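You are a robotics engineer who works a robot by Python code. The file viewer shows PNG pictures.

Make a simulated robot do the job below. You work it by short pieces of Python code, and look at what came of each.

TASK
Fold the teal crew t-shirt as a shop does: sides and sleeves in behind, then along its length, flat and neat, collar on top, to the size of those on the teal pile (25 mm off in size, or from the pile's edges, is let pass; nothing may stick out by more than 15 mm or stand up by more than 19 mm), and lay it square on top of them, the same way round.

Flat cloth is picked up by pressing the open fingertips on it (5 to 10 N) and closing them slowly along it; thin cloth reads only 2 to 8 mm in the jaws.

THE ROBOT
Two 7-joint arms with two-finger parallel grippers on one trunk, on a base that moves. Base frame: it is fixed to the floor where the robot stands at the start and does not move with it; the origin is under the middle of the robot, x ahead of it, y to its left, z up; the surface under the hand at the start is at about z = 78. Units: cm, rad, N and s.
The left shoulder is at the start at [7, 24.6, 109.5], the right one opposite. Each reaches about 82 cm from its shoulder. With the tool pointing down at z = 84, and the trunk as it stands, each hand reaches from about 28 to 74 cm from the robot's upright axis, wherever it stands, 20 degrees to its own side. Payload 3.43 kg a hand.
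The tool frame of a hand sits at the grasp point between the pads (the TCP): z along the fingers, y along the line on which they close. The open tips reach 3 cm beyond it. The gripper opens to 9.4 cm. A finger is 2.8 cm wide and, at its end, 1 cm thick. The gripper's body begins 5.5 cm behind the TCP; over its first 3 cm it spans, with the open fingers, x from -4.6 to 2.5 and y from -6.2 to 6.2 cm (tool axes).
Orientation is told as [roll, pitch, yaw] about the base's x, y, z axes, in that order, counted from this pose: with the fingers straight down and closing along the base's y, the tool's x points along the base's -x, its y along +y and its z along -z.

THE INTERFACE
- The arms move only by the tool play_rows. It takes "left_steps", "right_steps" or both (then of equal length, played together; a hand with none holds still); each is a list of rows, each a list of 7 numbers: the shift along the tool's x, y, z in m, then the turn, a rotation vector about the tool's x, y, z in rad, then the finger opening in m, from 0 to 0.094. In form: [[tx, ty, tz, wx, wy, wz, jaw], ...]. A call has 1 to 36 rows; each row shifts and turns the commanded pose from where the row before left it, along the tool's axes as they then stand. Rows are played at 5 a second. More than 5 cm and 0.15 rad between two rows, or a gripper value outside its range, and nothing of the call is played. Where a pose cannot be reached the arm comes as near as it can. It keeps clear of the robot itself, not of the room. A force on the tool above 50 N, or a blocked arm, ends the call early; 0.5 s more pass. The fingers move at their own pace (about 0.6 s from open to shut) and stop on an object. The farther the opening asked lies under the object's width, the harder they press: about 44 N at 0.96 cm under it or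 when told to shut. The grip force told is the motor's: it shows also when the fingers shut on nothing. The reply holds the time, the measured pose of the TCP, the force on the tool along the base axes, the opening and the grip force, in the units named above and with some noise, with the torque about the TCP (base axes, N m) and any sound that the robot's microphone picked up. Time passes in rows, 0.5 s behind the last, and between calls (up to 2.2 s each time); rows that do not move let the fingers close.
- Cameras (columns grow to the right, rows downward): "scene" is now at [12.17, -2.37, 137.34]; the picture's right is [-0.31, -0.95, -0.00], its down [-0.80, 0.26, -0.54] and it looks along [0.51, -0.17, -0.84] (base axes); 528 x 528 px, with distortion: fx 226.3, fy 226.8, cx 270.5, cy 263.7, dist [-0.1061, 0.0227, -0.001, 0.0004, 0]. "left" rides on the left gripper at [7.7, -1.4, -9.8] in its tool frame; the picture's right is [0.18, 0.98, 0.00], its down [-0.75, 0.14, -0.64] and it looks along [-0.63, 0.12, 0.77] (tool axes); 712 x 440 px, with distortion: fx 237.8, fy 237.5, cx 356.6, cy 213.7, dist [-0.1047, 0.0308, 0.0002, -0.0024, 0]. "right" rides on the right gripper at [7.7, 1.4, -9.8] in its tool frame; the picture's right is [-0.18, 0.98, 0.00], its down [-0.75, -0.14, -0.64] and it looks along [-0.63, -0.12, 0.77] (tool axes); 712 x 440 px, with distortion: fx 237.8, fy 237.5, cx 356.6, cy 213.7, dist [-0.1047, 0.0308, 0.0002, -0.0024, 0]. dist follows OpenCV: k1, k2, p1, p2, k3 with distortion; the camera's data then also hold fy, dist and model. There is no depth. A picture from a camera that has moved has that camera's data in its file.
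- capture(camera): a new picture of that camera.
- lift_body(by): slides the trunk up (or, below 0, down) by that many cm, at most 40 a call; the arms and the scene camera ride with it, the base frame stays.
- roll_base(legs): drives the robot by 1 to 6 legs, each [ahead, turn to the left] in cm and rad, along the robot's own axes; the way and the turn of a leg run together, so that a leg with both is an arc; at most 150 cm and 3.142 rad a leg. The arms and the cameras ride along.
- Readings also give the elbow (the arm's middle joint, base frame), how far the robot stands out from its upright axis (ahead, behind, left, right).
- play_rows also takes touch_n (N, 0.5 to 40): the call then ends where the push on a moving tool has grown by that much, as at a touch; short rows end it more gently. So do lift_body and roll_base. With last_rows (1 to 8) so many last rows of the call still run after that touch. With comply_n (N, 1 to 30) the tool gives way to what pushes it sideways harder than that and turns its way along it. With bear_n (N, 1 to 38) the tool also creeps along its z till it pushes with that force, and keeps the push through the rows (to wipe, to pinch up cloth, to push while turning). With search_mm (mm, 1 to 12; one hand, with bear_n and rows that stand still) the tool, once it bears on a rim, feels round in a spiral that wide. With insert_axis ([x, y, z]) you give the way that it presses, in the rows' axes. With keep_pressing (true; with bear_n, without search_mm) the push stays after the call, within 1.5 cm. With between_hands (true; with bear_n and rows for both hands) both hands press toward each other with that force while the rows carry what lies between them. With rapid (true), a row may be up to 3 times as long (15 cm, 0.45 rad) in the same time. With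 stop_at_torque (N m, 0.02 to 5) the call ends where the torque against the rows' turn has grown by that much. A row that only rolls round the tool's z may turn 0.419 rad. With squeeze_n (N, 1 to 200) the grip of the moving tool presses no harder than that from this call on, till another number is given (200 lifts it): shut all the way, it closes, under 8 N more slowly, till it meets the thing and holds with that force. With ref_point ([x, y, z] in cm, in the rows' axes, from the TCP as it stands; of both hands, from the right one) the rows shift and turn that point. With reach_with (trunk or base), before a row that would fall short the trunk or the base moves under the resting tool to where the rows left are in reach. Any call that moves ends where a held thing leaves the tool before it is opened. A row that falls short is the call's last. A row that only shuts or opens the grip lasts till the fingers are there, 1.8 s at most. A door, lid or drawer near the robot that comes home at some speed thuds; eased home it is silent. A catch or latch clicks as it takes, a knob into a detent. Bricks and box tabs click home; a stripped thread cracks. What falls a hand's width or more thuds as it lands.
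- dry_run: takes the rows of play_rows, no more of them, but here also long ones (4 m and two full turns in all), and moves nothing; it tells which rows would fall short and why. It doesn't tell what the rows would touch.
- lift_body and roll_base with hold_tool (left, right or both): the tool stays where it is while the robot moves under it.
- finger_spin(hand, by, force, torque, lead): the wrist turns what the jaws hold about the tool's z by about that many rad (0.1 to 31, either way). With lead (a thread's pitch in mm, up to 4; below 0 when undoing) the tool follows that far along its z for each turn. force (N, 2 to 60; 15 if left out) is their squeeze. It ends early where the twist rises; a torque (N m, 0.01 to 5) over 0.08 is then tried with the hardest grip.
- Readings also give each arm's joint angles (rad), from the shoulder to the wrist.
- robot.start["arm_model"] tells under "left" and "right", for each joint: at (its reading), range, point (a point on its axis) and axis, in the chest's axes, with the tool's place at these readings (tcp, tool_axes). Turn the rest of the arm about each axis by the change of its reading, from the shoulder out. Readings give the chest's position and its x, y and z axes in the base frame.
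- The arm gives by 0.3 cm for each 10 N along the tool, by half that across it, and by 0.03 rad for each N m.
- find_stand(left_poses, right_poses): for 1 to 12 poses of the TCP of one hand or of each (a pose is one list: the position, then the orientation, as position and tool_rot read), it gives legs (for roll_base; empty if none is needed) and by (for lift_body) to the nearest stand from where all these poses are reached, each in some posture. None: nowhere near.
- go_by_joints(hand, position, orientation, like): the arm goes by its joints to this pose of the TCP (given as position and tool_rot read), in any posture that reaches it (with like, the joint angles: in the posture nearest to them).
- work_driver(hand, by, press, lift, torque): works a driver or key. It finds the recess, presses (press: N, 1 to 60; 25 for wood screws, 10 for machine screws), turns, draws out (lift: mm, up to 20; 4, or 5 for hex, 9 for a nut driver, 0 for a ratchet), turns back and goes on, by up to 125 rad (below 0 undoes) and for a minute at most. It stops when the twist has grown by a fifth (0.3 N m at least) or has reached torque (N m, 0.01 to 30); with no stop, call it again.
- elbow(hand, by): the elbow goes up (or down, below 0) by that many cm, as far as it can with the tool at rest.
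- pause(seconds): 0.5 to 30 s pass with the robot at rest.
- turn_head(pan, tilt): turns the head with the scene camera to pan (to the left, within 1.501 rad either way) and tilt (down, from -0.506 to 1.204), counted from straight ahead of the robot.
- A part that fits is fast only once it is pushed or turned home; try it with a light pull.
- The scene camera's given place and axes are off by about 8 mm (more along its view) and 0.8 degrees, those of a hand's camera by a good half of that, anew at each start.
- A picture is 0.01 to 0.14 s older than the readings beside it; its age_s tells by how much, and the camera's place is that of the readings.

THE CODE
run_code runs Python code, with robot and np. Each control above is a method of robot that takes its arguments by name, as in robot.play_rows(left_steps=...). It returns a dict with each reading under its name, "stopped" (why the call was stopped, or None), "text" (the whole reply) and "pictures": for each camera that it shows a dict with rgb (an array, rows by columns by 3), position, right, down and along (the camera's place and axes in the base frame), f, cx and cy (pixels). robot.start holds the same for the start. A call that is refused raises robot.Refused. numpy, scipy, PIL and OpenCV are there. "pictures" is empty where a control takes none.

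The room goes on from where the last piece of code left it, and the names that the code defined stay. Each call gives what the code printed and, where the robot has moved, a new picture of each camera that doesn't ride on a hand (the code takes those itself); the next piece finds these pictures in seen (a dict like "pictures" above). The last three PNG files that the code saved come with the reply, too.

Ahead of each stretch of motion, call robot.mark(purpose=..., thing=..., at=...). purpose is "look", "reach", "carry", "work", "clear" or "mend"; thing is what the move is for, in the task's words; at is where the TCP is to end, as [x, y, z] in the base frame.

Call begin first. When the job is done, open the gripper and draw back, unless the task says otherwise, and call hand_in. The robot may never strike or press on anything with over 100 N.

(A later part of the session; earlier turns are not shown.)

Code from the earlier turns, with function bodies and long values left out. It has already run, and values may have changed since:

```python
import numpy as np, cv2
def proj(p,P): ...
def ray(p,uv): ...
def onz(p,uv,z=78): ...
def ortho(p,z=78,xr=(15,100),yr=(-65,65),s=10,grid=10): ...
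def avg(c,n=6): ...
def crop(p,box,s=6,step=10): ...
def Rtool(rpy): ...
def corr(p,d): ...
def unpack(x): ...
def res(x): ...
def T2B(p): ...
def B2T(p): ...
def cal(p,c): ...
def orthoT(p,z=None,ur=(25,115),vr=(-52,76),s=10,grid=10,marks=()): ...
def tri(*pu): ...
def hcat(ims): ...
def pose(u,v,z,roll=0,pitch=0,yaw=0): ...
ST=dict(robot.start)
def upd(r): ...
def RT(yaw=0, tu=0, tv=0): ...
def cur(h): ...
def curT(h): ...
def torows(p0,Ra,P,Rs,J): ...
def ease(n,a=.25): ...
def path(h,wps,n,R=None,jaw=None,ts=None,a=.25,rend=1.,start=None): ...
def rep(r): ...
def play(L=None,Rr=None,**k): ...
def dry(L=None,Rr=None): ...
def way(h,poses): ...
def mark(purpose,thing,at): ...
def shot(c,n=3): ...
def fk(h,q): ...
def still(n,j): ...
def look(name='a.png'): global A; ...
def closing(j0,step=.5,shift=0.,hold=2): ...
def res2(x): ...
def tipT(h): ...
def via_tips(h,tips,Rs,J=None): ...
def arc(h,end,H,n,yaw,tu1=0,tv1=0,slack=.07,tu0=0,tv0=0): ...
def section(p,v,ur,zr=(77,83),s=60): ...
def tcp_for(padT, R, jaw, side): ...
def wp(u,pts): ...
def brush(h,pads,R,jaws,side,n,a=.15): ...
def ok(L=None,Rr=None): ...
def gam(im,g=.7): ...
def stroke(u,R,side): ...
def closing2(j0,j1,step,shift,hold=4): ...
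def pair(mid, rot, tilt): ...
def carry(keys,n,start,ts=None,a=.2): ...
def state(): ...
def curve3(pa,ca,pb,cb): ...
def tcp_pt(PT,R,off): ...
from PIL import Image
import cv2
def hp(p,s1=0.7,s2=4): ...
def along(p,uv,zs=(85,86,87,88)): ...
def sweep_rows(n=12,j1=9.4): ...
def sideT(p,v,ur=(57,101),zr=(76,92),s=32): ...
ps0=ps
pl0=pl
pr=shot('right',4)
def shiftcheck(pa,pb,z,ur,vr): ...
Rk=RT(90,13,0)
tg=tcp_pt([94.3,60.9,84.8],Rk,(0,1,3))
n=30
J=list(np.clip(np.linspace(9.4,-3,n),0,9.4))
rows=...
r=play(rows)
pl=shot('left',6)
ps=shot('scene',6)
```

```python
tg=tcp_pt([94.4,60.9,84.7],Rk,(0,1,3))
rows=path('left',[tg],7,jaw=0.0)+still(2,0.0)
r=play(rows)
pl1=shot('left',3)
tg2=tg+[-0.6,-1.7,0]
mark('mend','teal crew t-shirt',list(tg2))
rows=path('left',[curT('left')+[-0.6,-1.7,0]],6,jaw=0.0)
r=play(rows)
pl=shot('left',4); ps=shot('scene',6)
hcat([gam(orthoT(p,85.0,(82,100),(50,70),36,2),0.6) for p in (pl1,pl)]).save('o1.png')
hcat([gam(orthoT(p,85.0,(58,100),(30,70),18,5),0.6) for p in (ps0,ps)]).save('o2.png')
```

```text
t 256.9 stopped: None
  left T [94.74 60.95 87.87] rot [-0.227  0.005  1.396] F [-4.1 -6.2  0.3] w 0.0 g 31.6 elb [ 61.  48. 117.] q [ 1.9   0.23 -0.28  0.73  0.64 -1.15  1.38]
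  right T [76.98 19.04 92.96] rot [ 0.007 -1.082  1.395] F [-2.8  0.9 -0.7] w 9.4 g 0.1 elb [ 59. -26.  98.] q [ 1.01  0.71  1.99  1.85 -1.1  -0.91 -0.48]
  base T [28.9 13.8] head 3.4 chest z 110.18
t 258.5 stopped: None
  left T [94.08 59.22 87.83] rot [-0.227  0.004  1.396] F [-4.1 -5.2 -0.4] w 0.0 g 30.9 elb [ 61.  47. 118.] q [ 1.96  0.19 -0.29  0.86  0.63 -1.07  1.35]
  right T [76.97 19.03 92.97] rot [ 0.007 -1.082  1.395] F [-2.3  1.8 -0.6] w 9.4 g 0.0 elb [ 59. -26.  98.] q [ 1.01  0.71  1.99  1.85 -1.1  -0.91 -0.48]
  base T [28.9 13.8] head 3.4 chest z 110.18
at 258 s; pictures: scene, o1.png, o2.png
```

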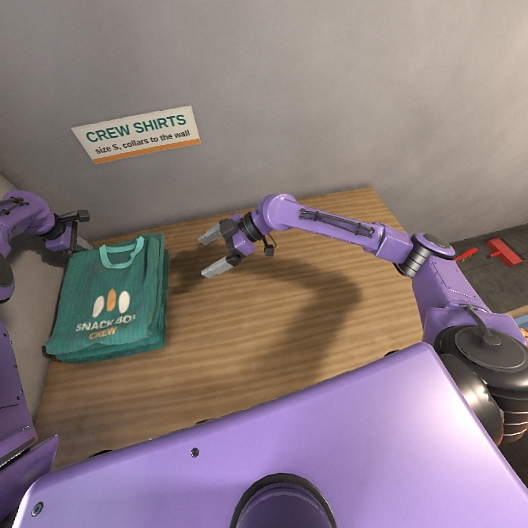

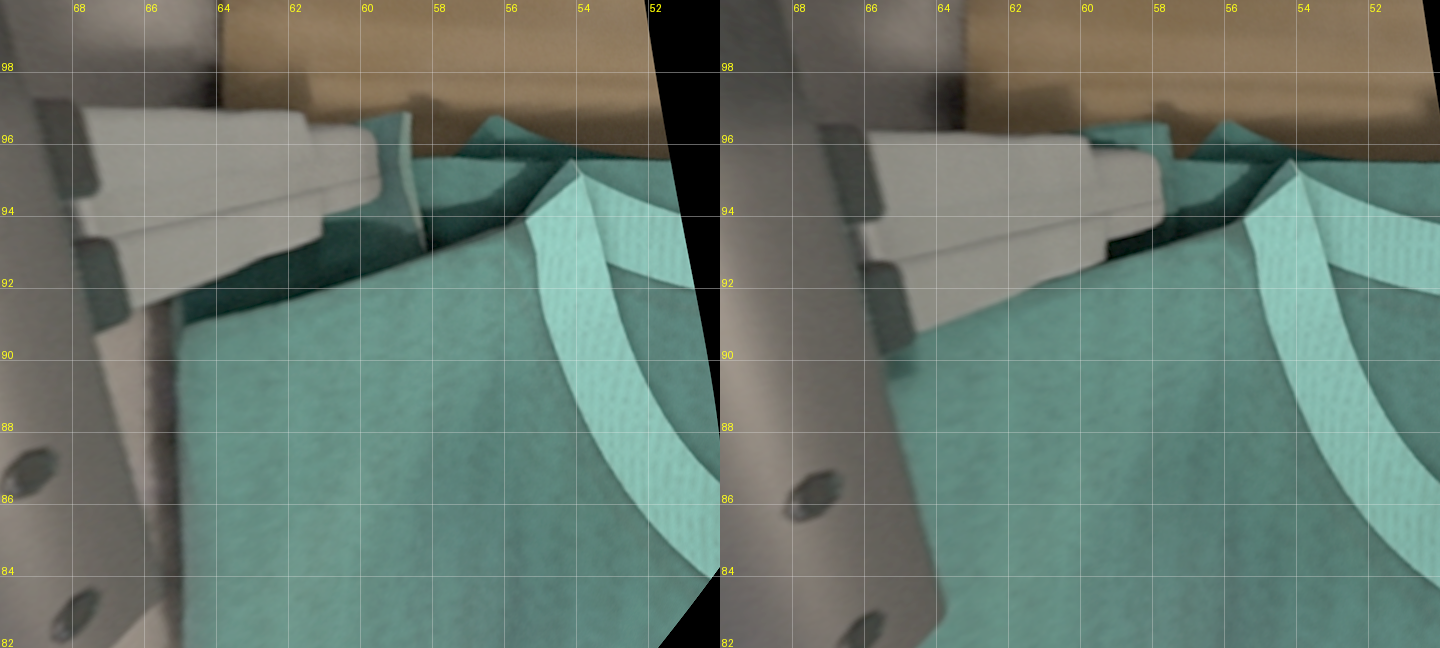

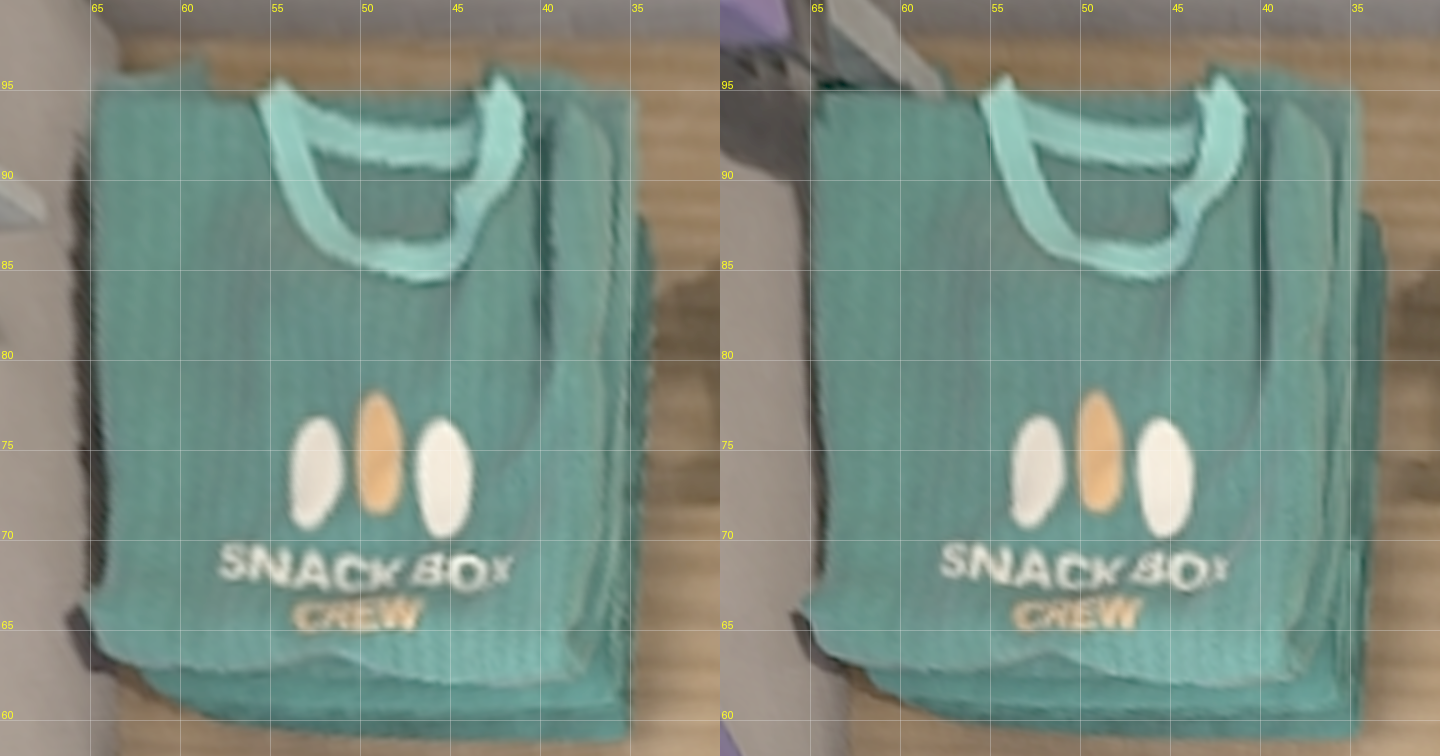

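```python
p,Ra=cur('left'); cp=B2T(p+Ra@np.array([0,1,3.])); print(cp)
Rk2=RT(90,10,0)
w1=tcp_pt([cp[0],cp[1],84.42],Rk2,(0,1,3))
rows=path('left',[w1],3,R=Rk2,jaw=0.0)+still(2,0.0)
if ok(rows):
    r=play(rows)
    p,Ra=cur('left'); print(B2T(p+Ra@np.array([0,1,3.])))
```

```text
[93.78295093 59.21133453 84.68193185]
every row is in reach
t 259.5 stopped: None
  left T [94.27 59.21 87.62] rot [-0.173  0.     1.398] F [-4.2 -5.5 -0.1] w 0.0 g 31.8 elb [ 62.  47. 117.] q [ 1.9   0.19 -0.29  0.74  0.64 -1.19  1.44]
  right T [76.98 19.03 92.96] rot [ 0.007 -1.082  1.395] F [-1.7  1.1 -0.4] w 9.4 g 0.0 elb [ 59. -26.  98.] q [ 1.01  0.71  1.99  1.85 -1.1  -0.91 -0.48]
  base T [28.9 13.8] head 3.4 chest z 110.18
[93.79769358 59.21487512 84.49264331]
at 260 s; pictures: scene
```

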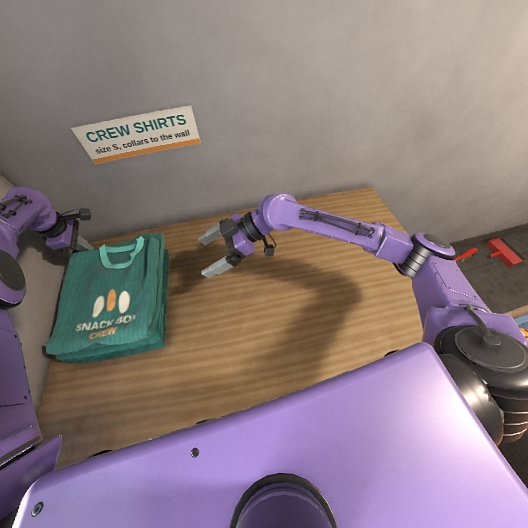

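```python
c=curT('left')
rows=path('left',[c+[0,0,-0.17]],2,jaw=0.0)+still(2,0.0)
r=play(rows)
c=curT('left')
mark('mend','teal crew t-shirt',list(c+[-0.35,-1.15,0]))
rows=path('left',[c+[-0.35,-1.15,0]],5,jaw=0.0)
r=play(rows)
pl1=pl; pl=shot('left',4); ps=shot('scene',6)
hcat([gam(orthoT(p,85.0,(82,100),(48,68),36,2),0.6) for p in (pl1,pl)]).save('o1.png')
hcat([gam(orthoT(p,85.0,(58,100),(30,70),18,5),0.6) for p in (ps0,ps)]).save('o2.png')
```

```text
t 261.0 stopped: None
  left T [94.25 59.17 87.46] rot [-0.173 -0.002  1.398] F [-3.8 -4.3  2. ] w 0.0 g 31.4 elb [ 62.  47. 117.] q [ 1.9   0.19 -0.29  0.75  0.64 -1.18  1.44]
  right T [76.96 19.04 92.97] rot [ 0.007 -1.082  1.395] F [-2.3  0.9 -0.1] w 9.4 g 0.1 elb [ 59. -26.  98.] q [ 1.01  0.71  1.99  1.85 -1.1  -0.91 -0.48]
  base T [28.9 13.8] head 3.4 chest z 110.18
t 262.3 stopped: None
  left T [93.96 58.11 87.44] rot [-0.174 -0.003  1.398] F [-3.4 -3.7  3.1] w 0.0 g 32.0 elb [ 62.  46. 118.] q [ 1.94  0.16 -0.29  0.82  0.63 -1.14  1.43]
  right T [76.95 19.04 92.98] rot [ 0.007 -1.082  1.395] F [-2.   0.7 -0.8] w 9.4 g 0.1 elb [ 59. -26.  98.] q [ 1.01  0.71  1.99  1.85 -1.1  -0.91 -0.48]
  base T [28.9 13.8] head 3.4 chest z 110.18
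at 262 s; pictures: scene, o1.png, o2.png
```

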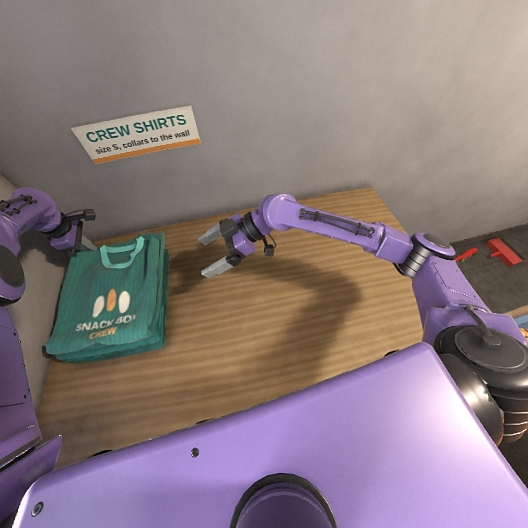

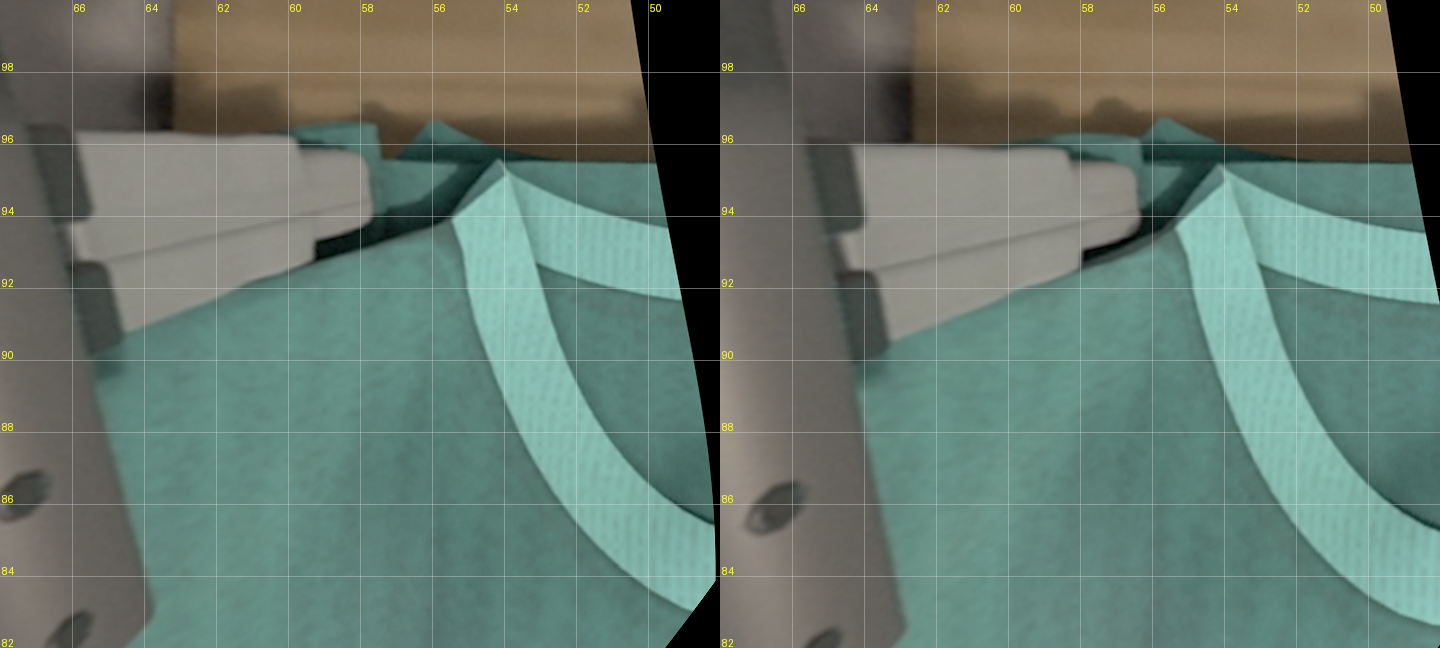

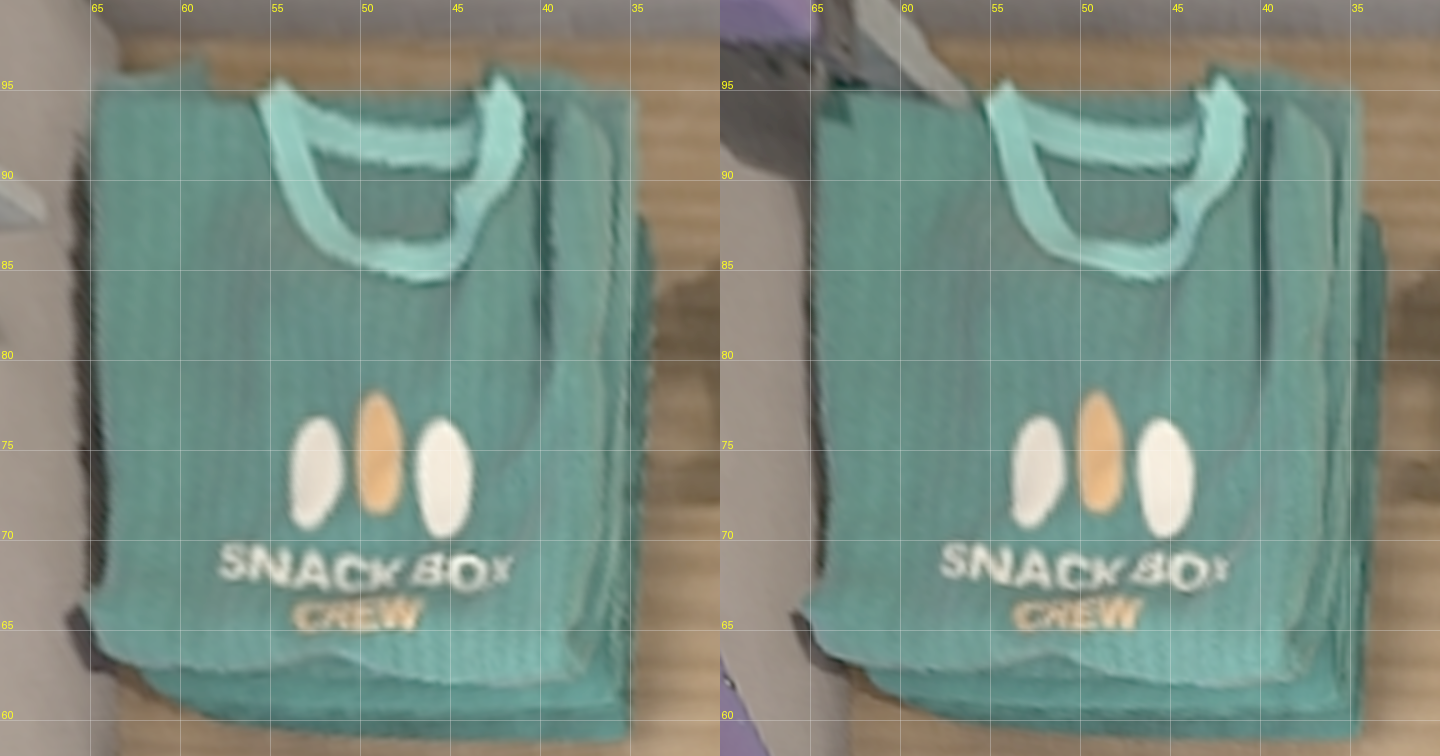

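```python
c=curT('left')
Rs_=RT(90,2,0)
n=10
rows=path('left',[c+[0.1,0,2.5],[92.8,58.4,93.2],[89.7,59.3,92.3]],n,R=Rs_,jaw=0.0)
if ok(rows):
    mark('mend','teal crew t-shirt',[89.7,59.3,88.6])
    r=play(rows)
pl=shot('left',4); ps=shot('scene',6); pr=shot('right',6)
gam(orthoT(pl,85.0,(78,100),(48,70),36,2),0.6).save('o1.png')
hcat([gam(orthoT(p,85.0,(58,100),(30,70),18,5),0.6) for p in (ps0,ps)]).save('o2.png')
def side2(p,name='side.png'):
    a=sideT(p,37.5,zr=(82,91)); b=sideT(p,61.5,zr=(82,91))
    im=Image.new('RGB',(a.width,a.height*2)); im.paste(a,(0,0)); im.paste(b,(0,a.height)); im.save(name)
side2(pr)
```

```text
every row is in reach
t 264.9 stopped: None
  left T [89.7  59.16 92.21] rot [-0.038 -0.004  1.396] F [-3.6 -5.8  0.1] w 0.0 g 31.6 elb [ 60.  46. 122.] q [ 2.1   0.16 -0.32  0.95  0.6  -1.32  1.49]
  right T [76.97 19.04 92.97] rot [ 0.007 -1.082  1.395] F [-1.5  0.8 -0.4] w 9.4 g 0.1 elb [ 59. -26.  98.] q [ 1.01  0.71  1.99  1.85 -1.1  -0.91 -0.48]
  base T [28.9 13.8] head 3.4 chest z 110.18
at 265 s; pictures: scene, o1.png, o2.png, side.png
```

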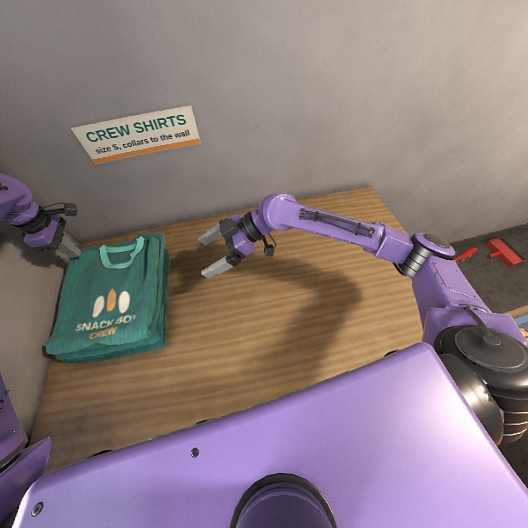

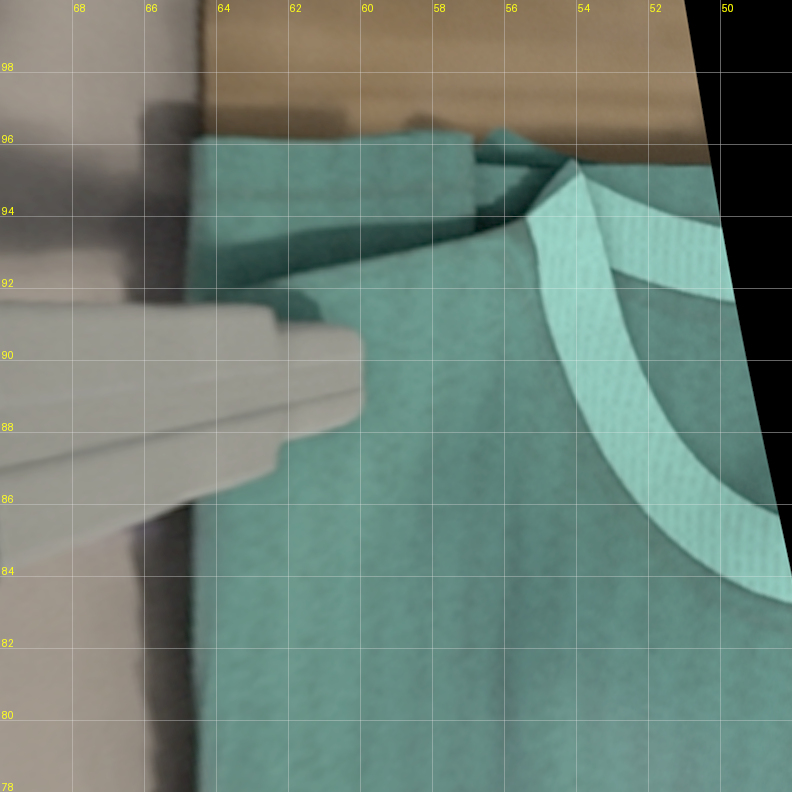

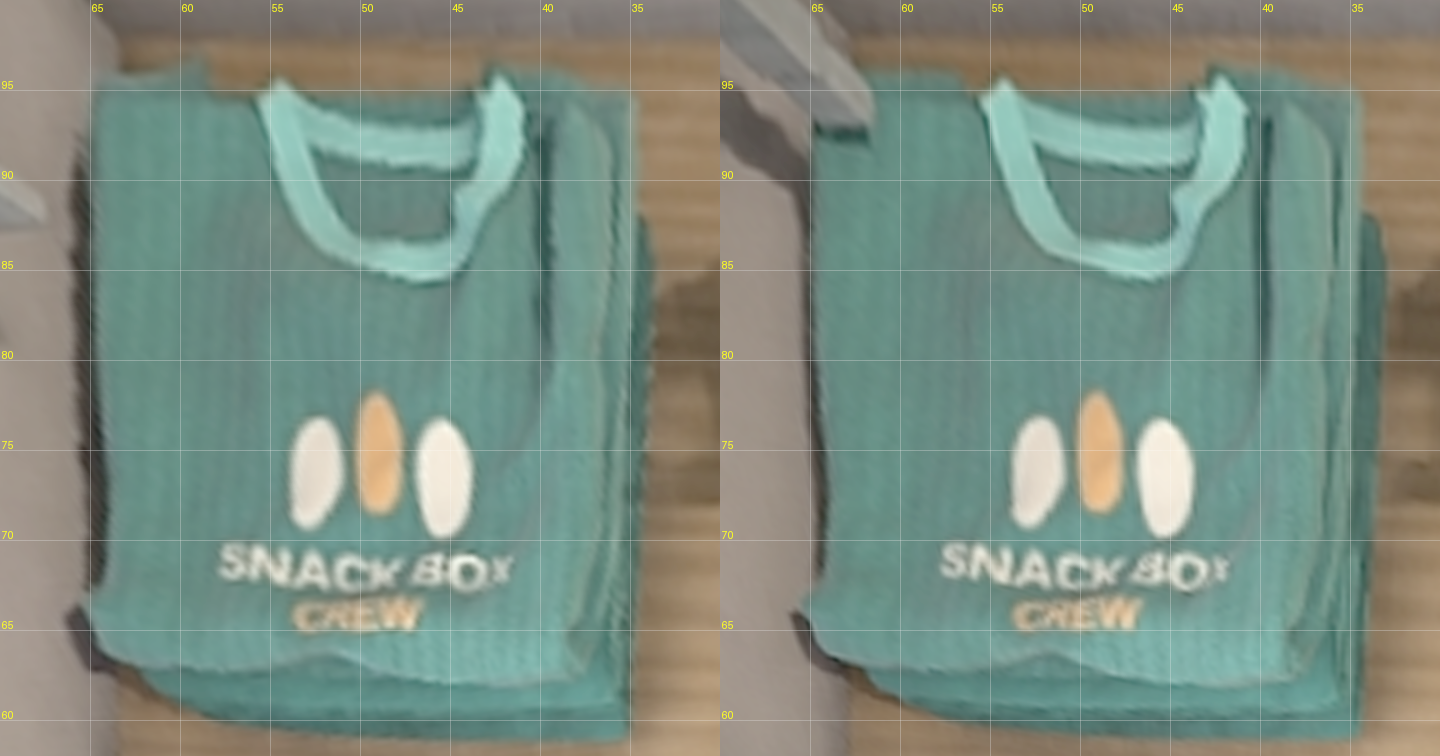

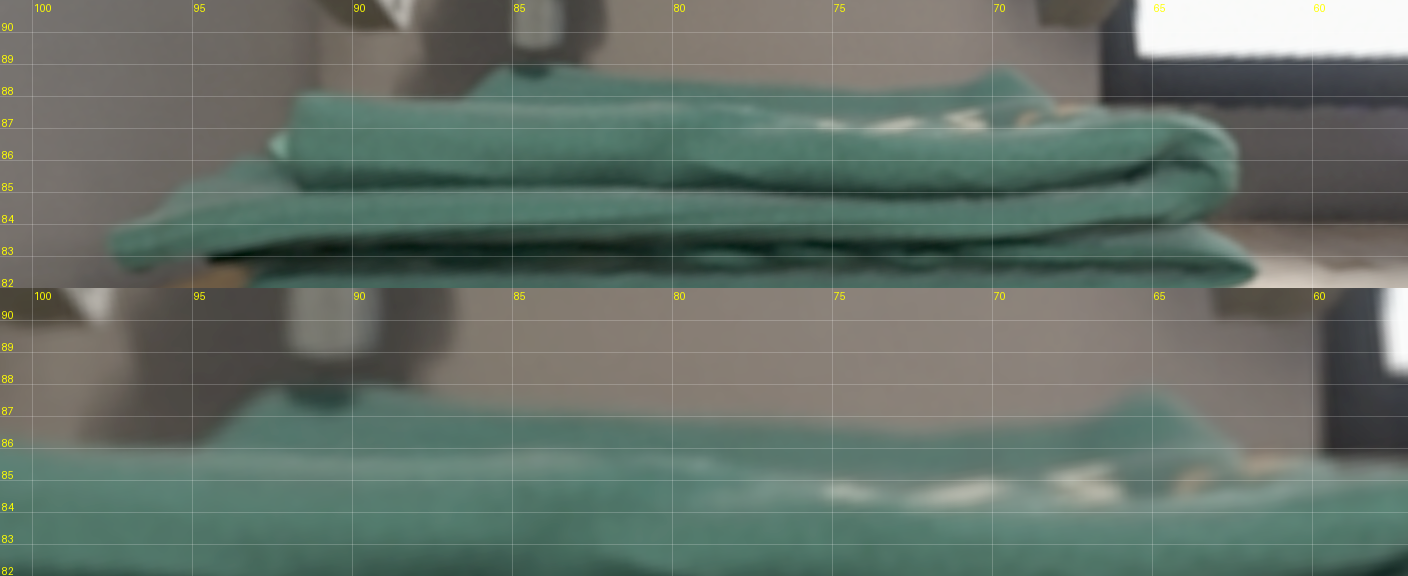

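```python
pl1=pl
rows=path('left',[[89.7,59.3,89.6],[89.8,59.6,88.6],[90.1,60.5,88.5],[90.5,61.6,88.5]],12,jaw=0.0,ts=[0,.3,.5,.75,1])
if ok(rows):
    mark('mend','teal crew t-shirt',[90.5,61.6,88.5])
    r=play(rows)
pl=shot('left',4); ps=shot('scene',6); pr=shot('right',6)
hcat([gam(orthoT(p,85.5,(78,100),(48,68),34,2),0.6) for p in (pl1,pl)]).save('o1.png')
hcat([gam(orthoT(p,85.0,(58,100),(30,70),18,5),0.6) for p in (ps0,ps)]).save('o2.png')
side2(pr)
```

```text
every row is in reach
t 267.6 stopped: None
  left T [90.5  61.56 88.49] rot [-0.038 -0.004  1.396] F [-3.9 -6.5  0.3] w 0.0 g 31.5 elb [ 61.  48. 118.] q [ 1.95  0.23 -0.3   0.79  0.61 -1.34  1.47]
  right T [76.98 19.03 92.96] rot [ 0.007 -1.082  1.395] F [-1.7  0.9 -0.2] w 9.4 g 0.0 elb [ 59. -26.  98.] q [ 1.01  0.71  1.99  1.85 -1.1  -0.91 -0.48]
  base T [28.9 13.8] head 3.4 chest z 110.18
at 268 s; pictures: scene, o1.png, o2.png, side.png
```

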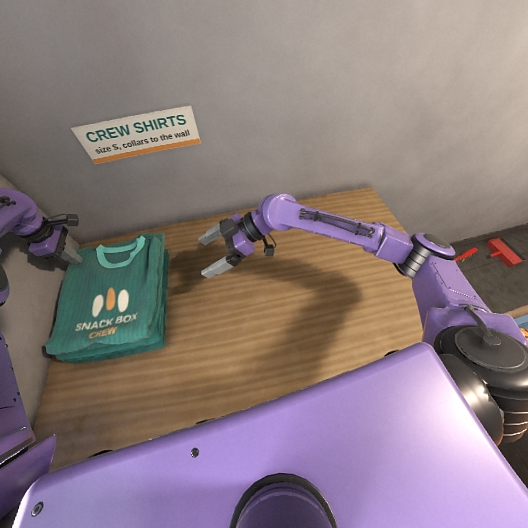

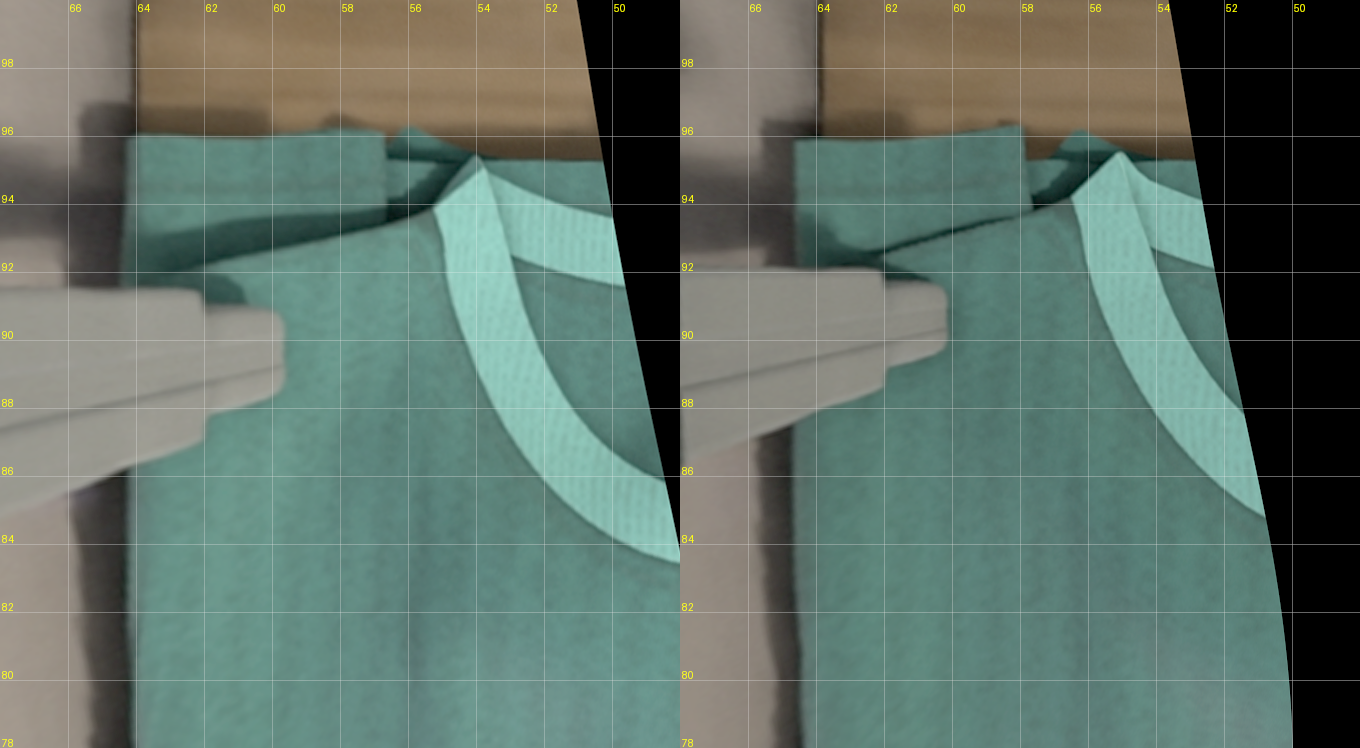

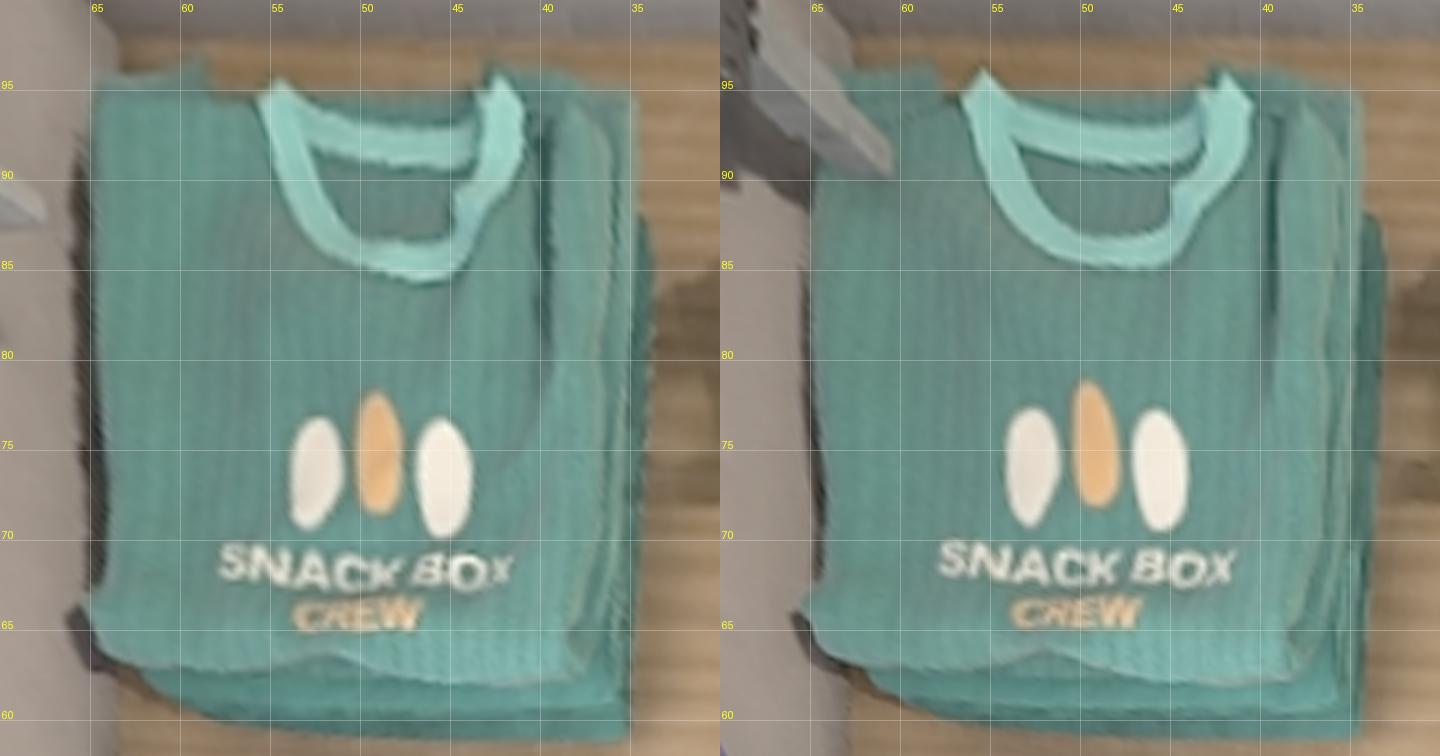

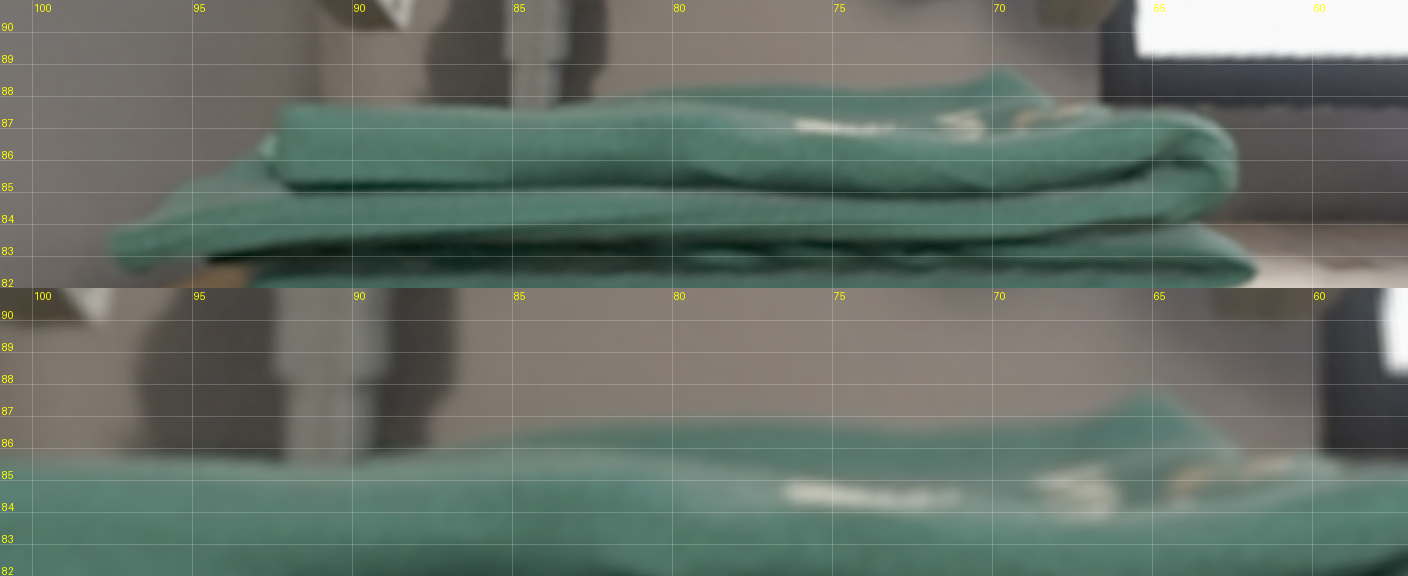

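```python
c=curT('left')
rows=path('left',[c+[0,0,-0.9]],5,jaw=0.0,a=0.1)
r=play(rows,touch_n=4)
print(tipT('left'))
c=curT('left')
rows=path('left',[c+[0,0,2.5],c+[0.3,-0.3,5]],6,jaw=0.0)
r=play(rows)
pl=shot('left',4); ps=shot('scene',6); pr=shot('right',6)
hcat([gam(orthoT(p,85.5,(78,100),(48,68),34,2),0.6) for p in (pl1,pl)]).save('o1.png')
hcat([gam(orthoT(p,85.0,(58,100),(30,70),18,5),0.6) for p in (ps0,ps)]).save('o2.png')
side2(pr)
```

```text
t 269.1 stopped: None
  left T [90.46 61.56 87.8 ] rot [-0.038 -0.005  1.396] F [1.1 0.6 2.8] w 0.0 g 31.7 elb [ 61.  48. 118.] q [ 1.94  0.23 -0.3   0.78  0.6  -1.32  1.47]
  right T [76.95 19.   92.98] rot [ 0.007 -1.082  1.395] F [-1.8  1.9  0. ] w 9.4 g 0.0 elb [ 59. -26.  98.] q [ 1.01  0.71  1.99  1.85 -1.1  -0.91 -0.48]
  base T [28.9 13.8] head 3.4 chest z 110.19
[90.56923953 61.57894011 84.80220321]
t 270.8 stopped: None
  left T [90.77 61.33 92.61] rot [-0.038 -0.004  1.396] F [ 0.2 -0.3 -0.2] w 0.0 g 31.9 elb [ 60.  48. 120.] q [ 2.02  0.22 -0.3   0.78  0.61 -1.43  1.52]
  right T [76.97 19.04 92.97] rot [ 0.007 -1.082  1.395] F [-2.   1.8 -0.2] w 9.4 g 0.0 elb [ 59. -26.  98.] q [ 1.01  0.71  1.99  1.85 -1.1  -0.91 -0.48]
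  base T [28.9 13.8] head 3.4 chest z 110.18
at 271 s; pictures: scene, o1.png, o2.png, side.png
```

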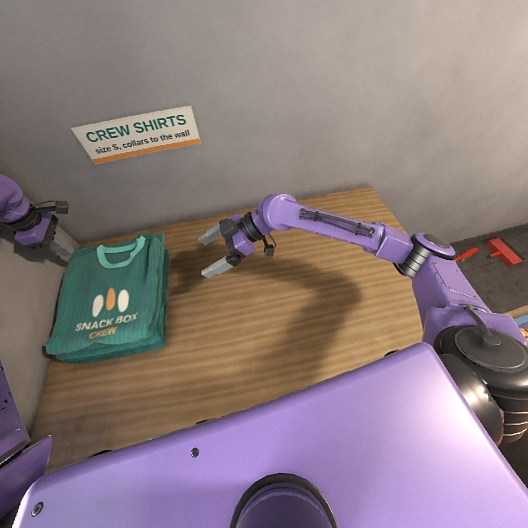

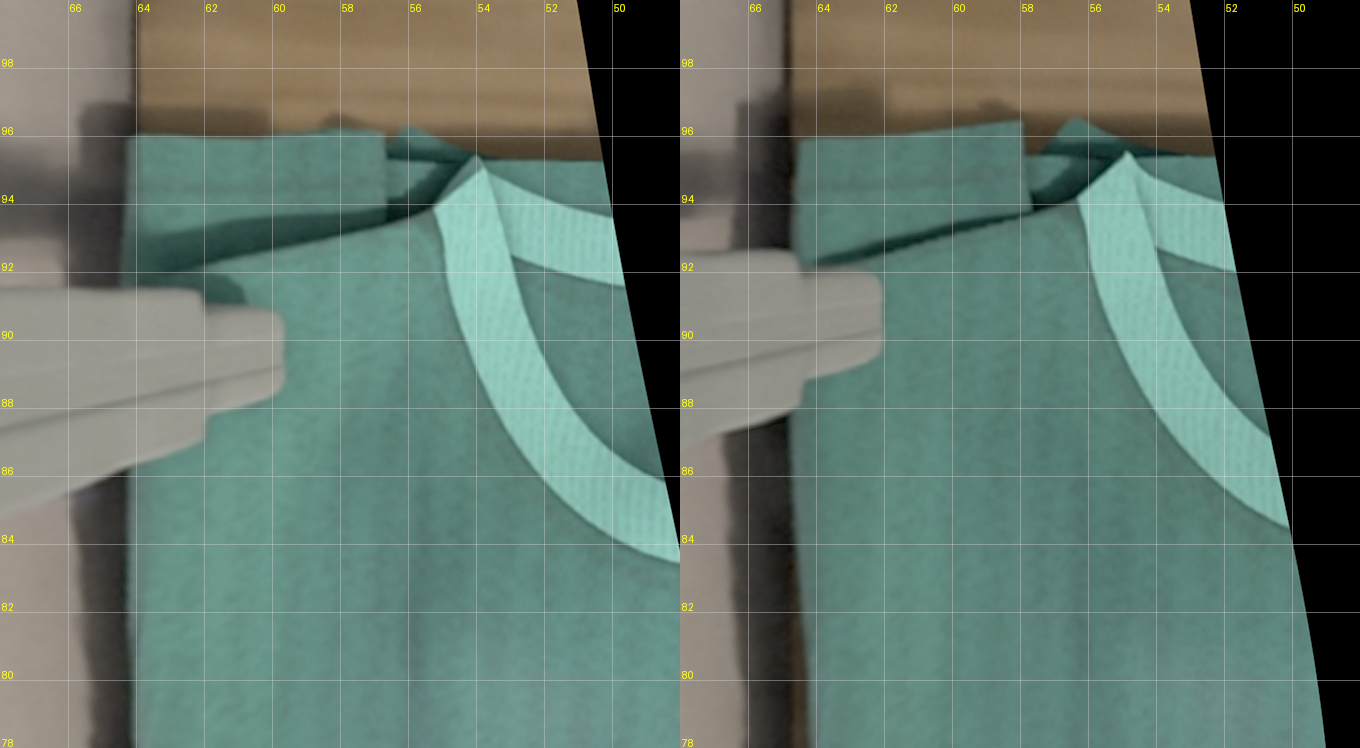

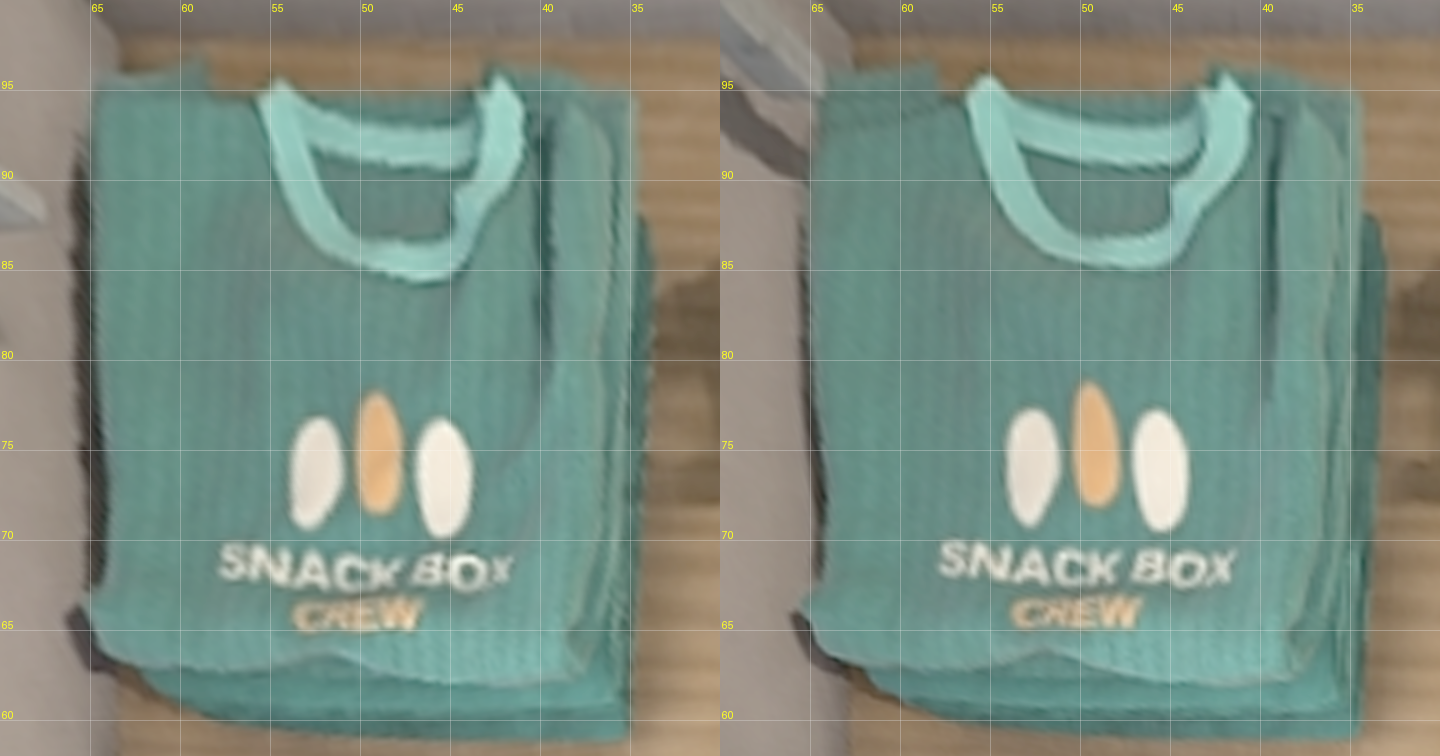

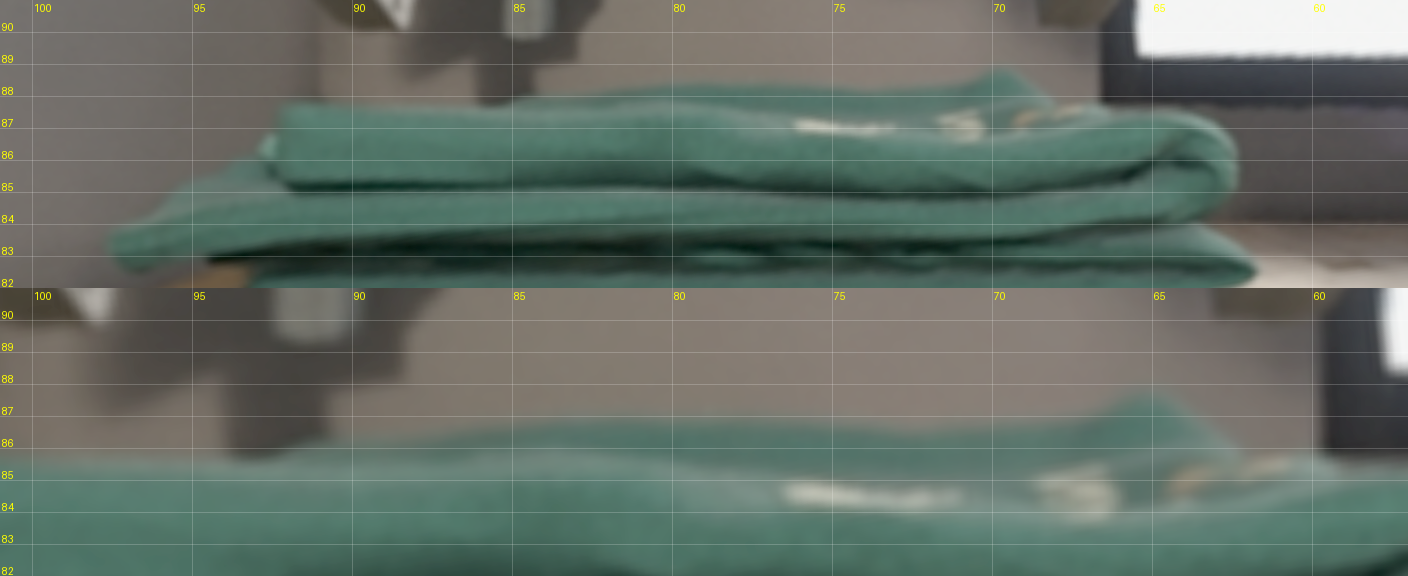

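```python
Rk2=RT(90,10,0)
w1=tcp_pt([94.6,60.8,84.36],Rk2,(0,1,3)); print(w1)
rows=path('left',[w1+[-0.5,0,3.2],w1+[0,0,0.8],w1],9,R=Rk2,jaw=0.0,rend=0.7,ts=[0,.5,.82,1])+still(1,0.0)
if ok(rows):
    mark('mend','teal crew t-shirt',list(w1+[-0.55,-2.3,0]))
    r=play(rows)
    c=curT('left')
    rows=path('left',[c+[-0.55,-2.3,0]],7,jaw=0.0)
    r=play(rows)
pl1=pl; pl=shot('left',4); ps=shot('scene',6)
hcat([gam(orthoT(p,85.0,(78,100),(48,68),34,2),0.6) for p in (pl1,pl)]).save('o1.png')
hcat([gam(orthoT(p,85.0,(58,100),(30,70),18,5),0.6) for p in (ps0,ps)]).save('o2.png')
```

```text
[95.06386322 60.8        87.48807144]
every row is in reach
t 272.9 stopped: None
  left T [95.02 60.79 87.55] rot [-0.171  0.005  1.4  ] F [-0.1  0.2  0.6] w 0.0 g 31.3 elb [ 62.  48. 114.] q [ 1.81  0.25 -0.25  0.56  0.64 -1.29  1.48]
  right T [76.96 19.03 92.98] rot [ 0.007 -1.082  1.395] F [-2.2  1.4 -0.2] w 9.4 g 0.0 elb [ 59. -26.  98.] q [ 1.01  0.71  1.99  1.85 -1.1  -0.91 -0.48]
  base T [28.9 13.8] head 3.4 chest z 110.19
t 274.7 stopped: None
  left T [94.45 58.58 87.51] rot [-0.171  0.004  1.402] F [0.3 1.9 0.8] w 0.0 g 32.2 elb [ 62.  47. 117.] q [ 1.9   0.19 -0.26  0.74  0.61 -1.19  1.46]
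  right T [76.96 19.04 92.97] rot [ 0.007 -1.082  1.395] F [-2.7  2.3 -0.1] w 9.4 g 0.0 elb [ 59. -26.  98.] q [ 1.01  0.71  1.99  1.85 -1.1  -0.91 -0.48]
  base T [28.9 13.8] head 3.4 chest z 110.18
at 275 s; pictures: scene, o1.png, o2.png
```

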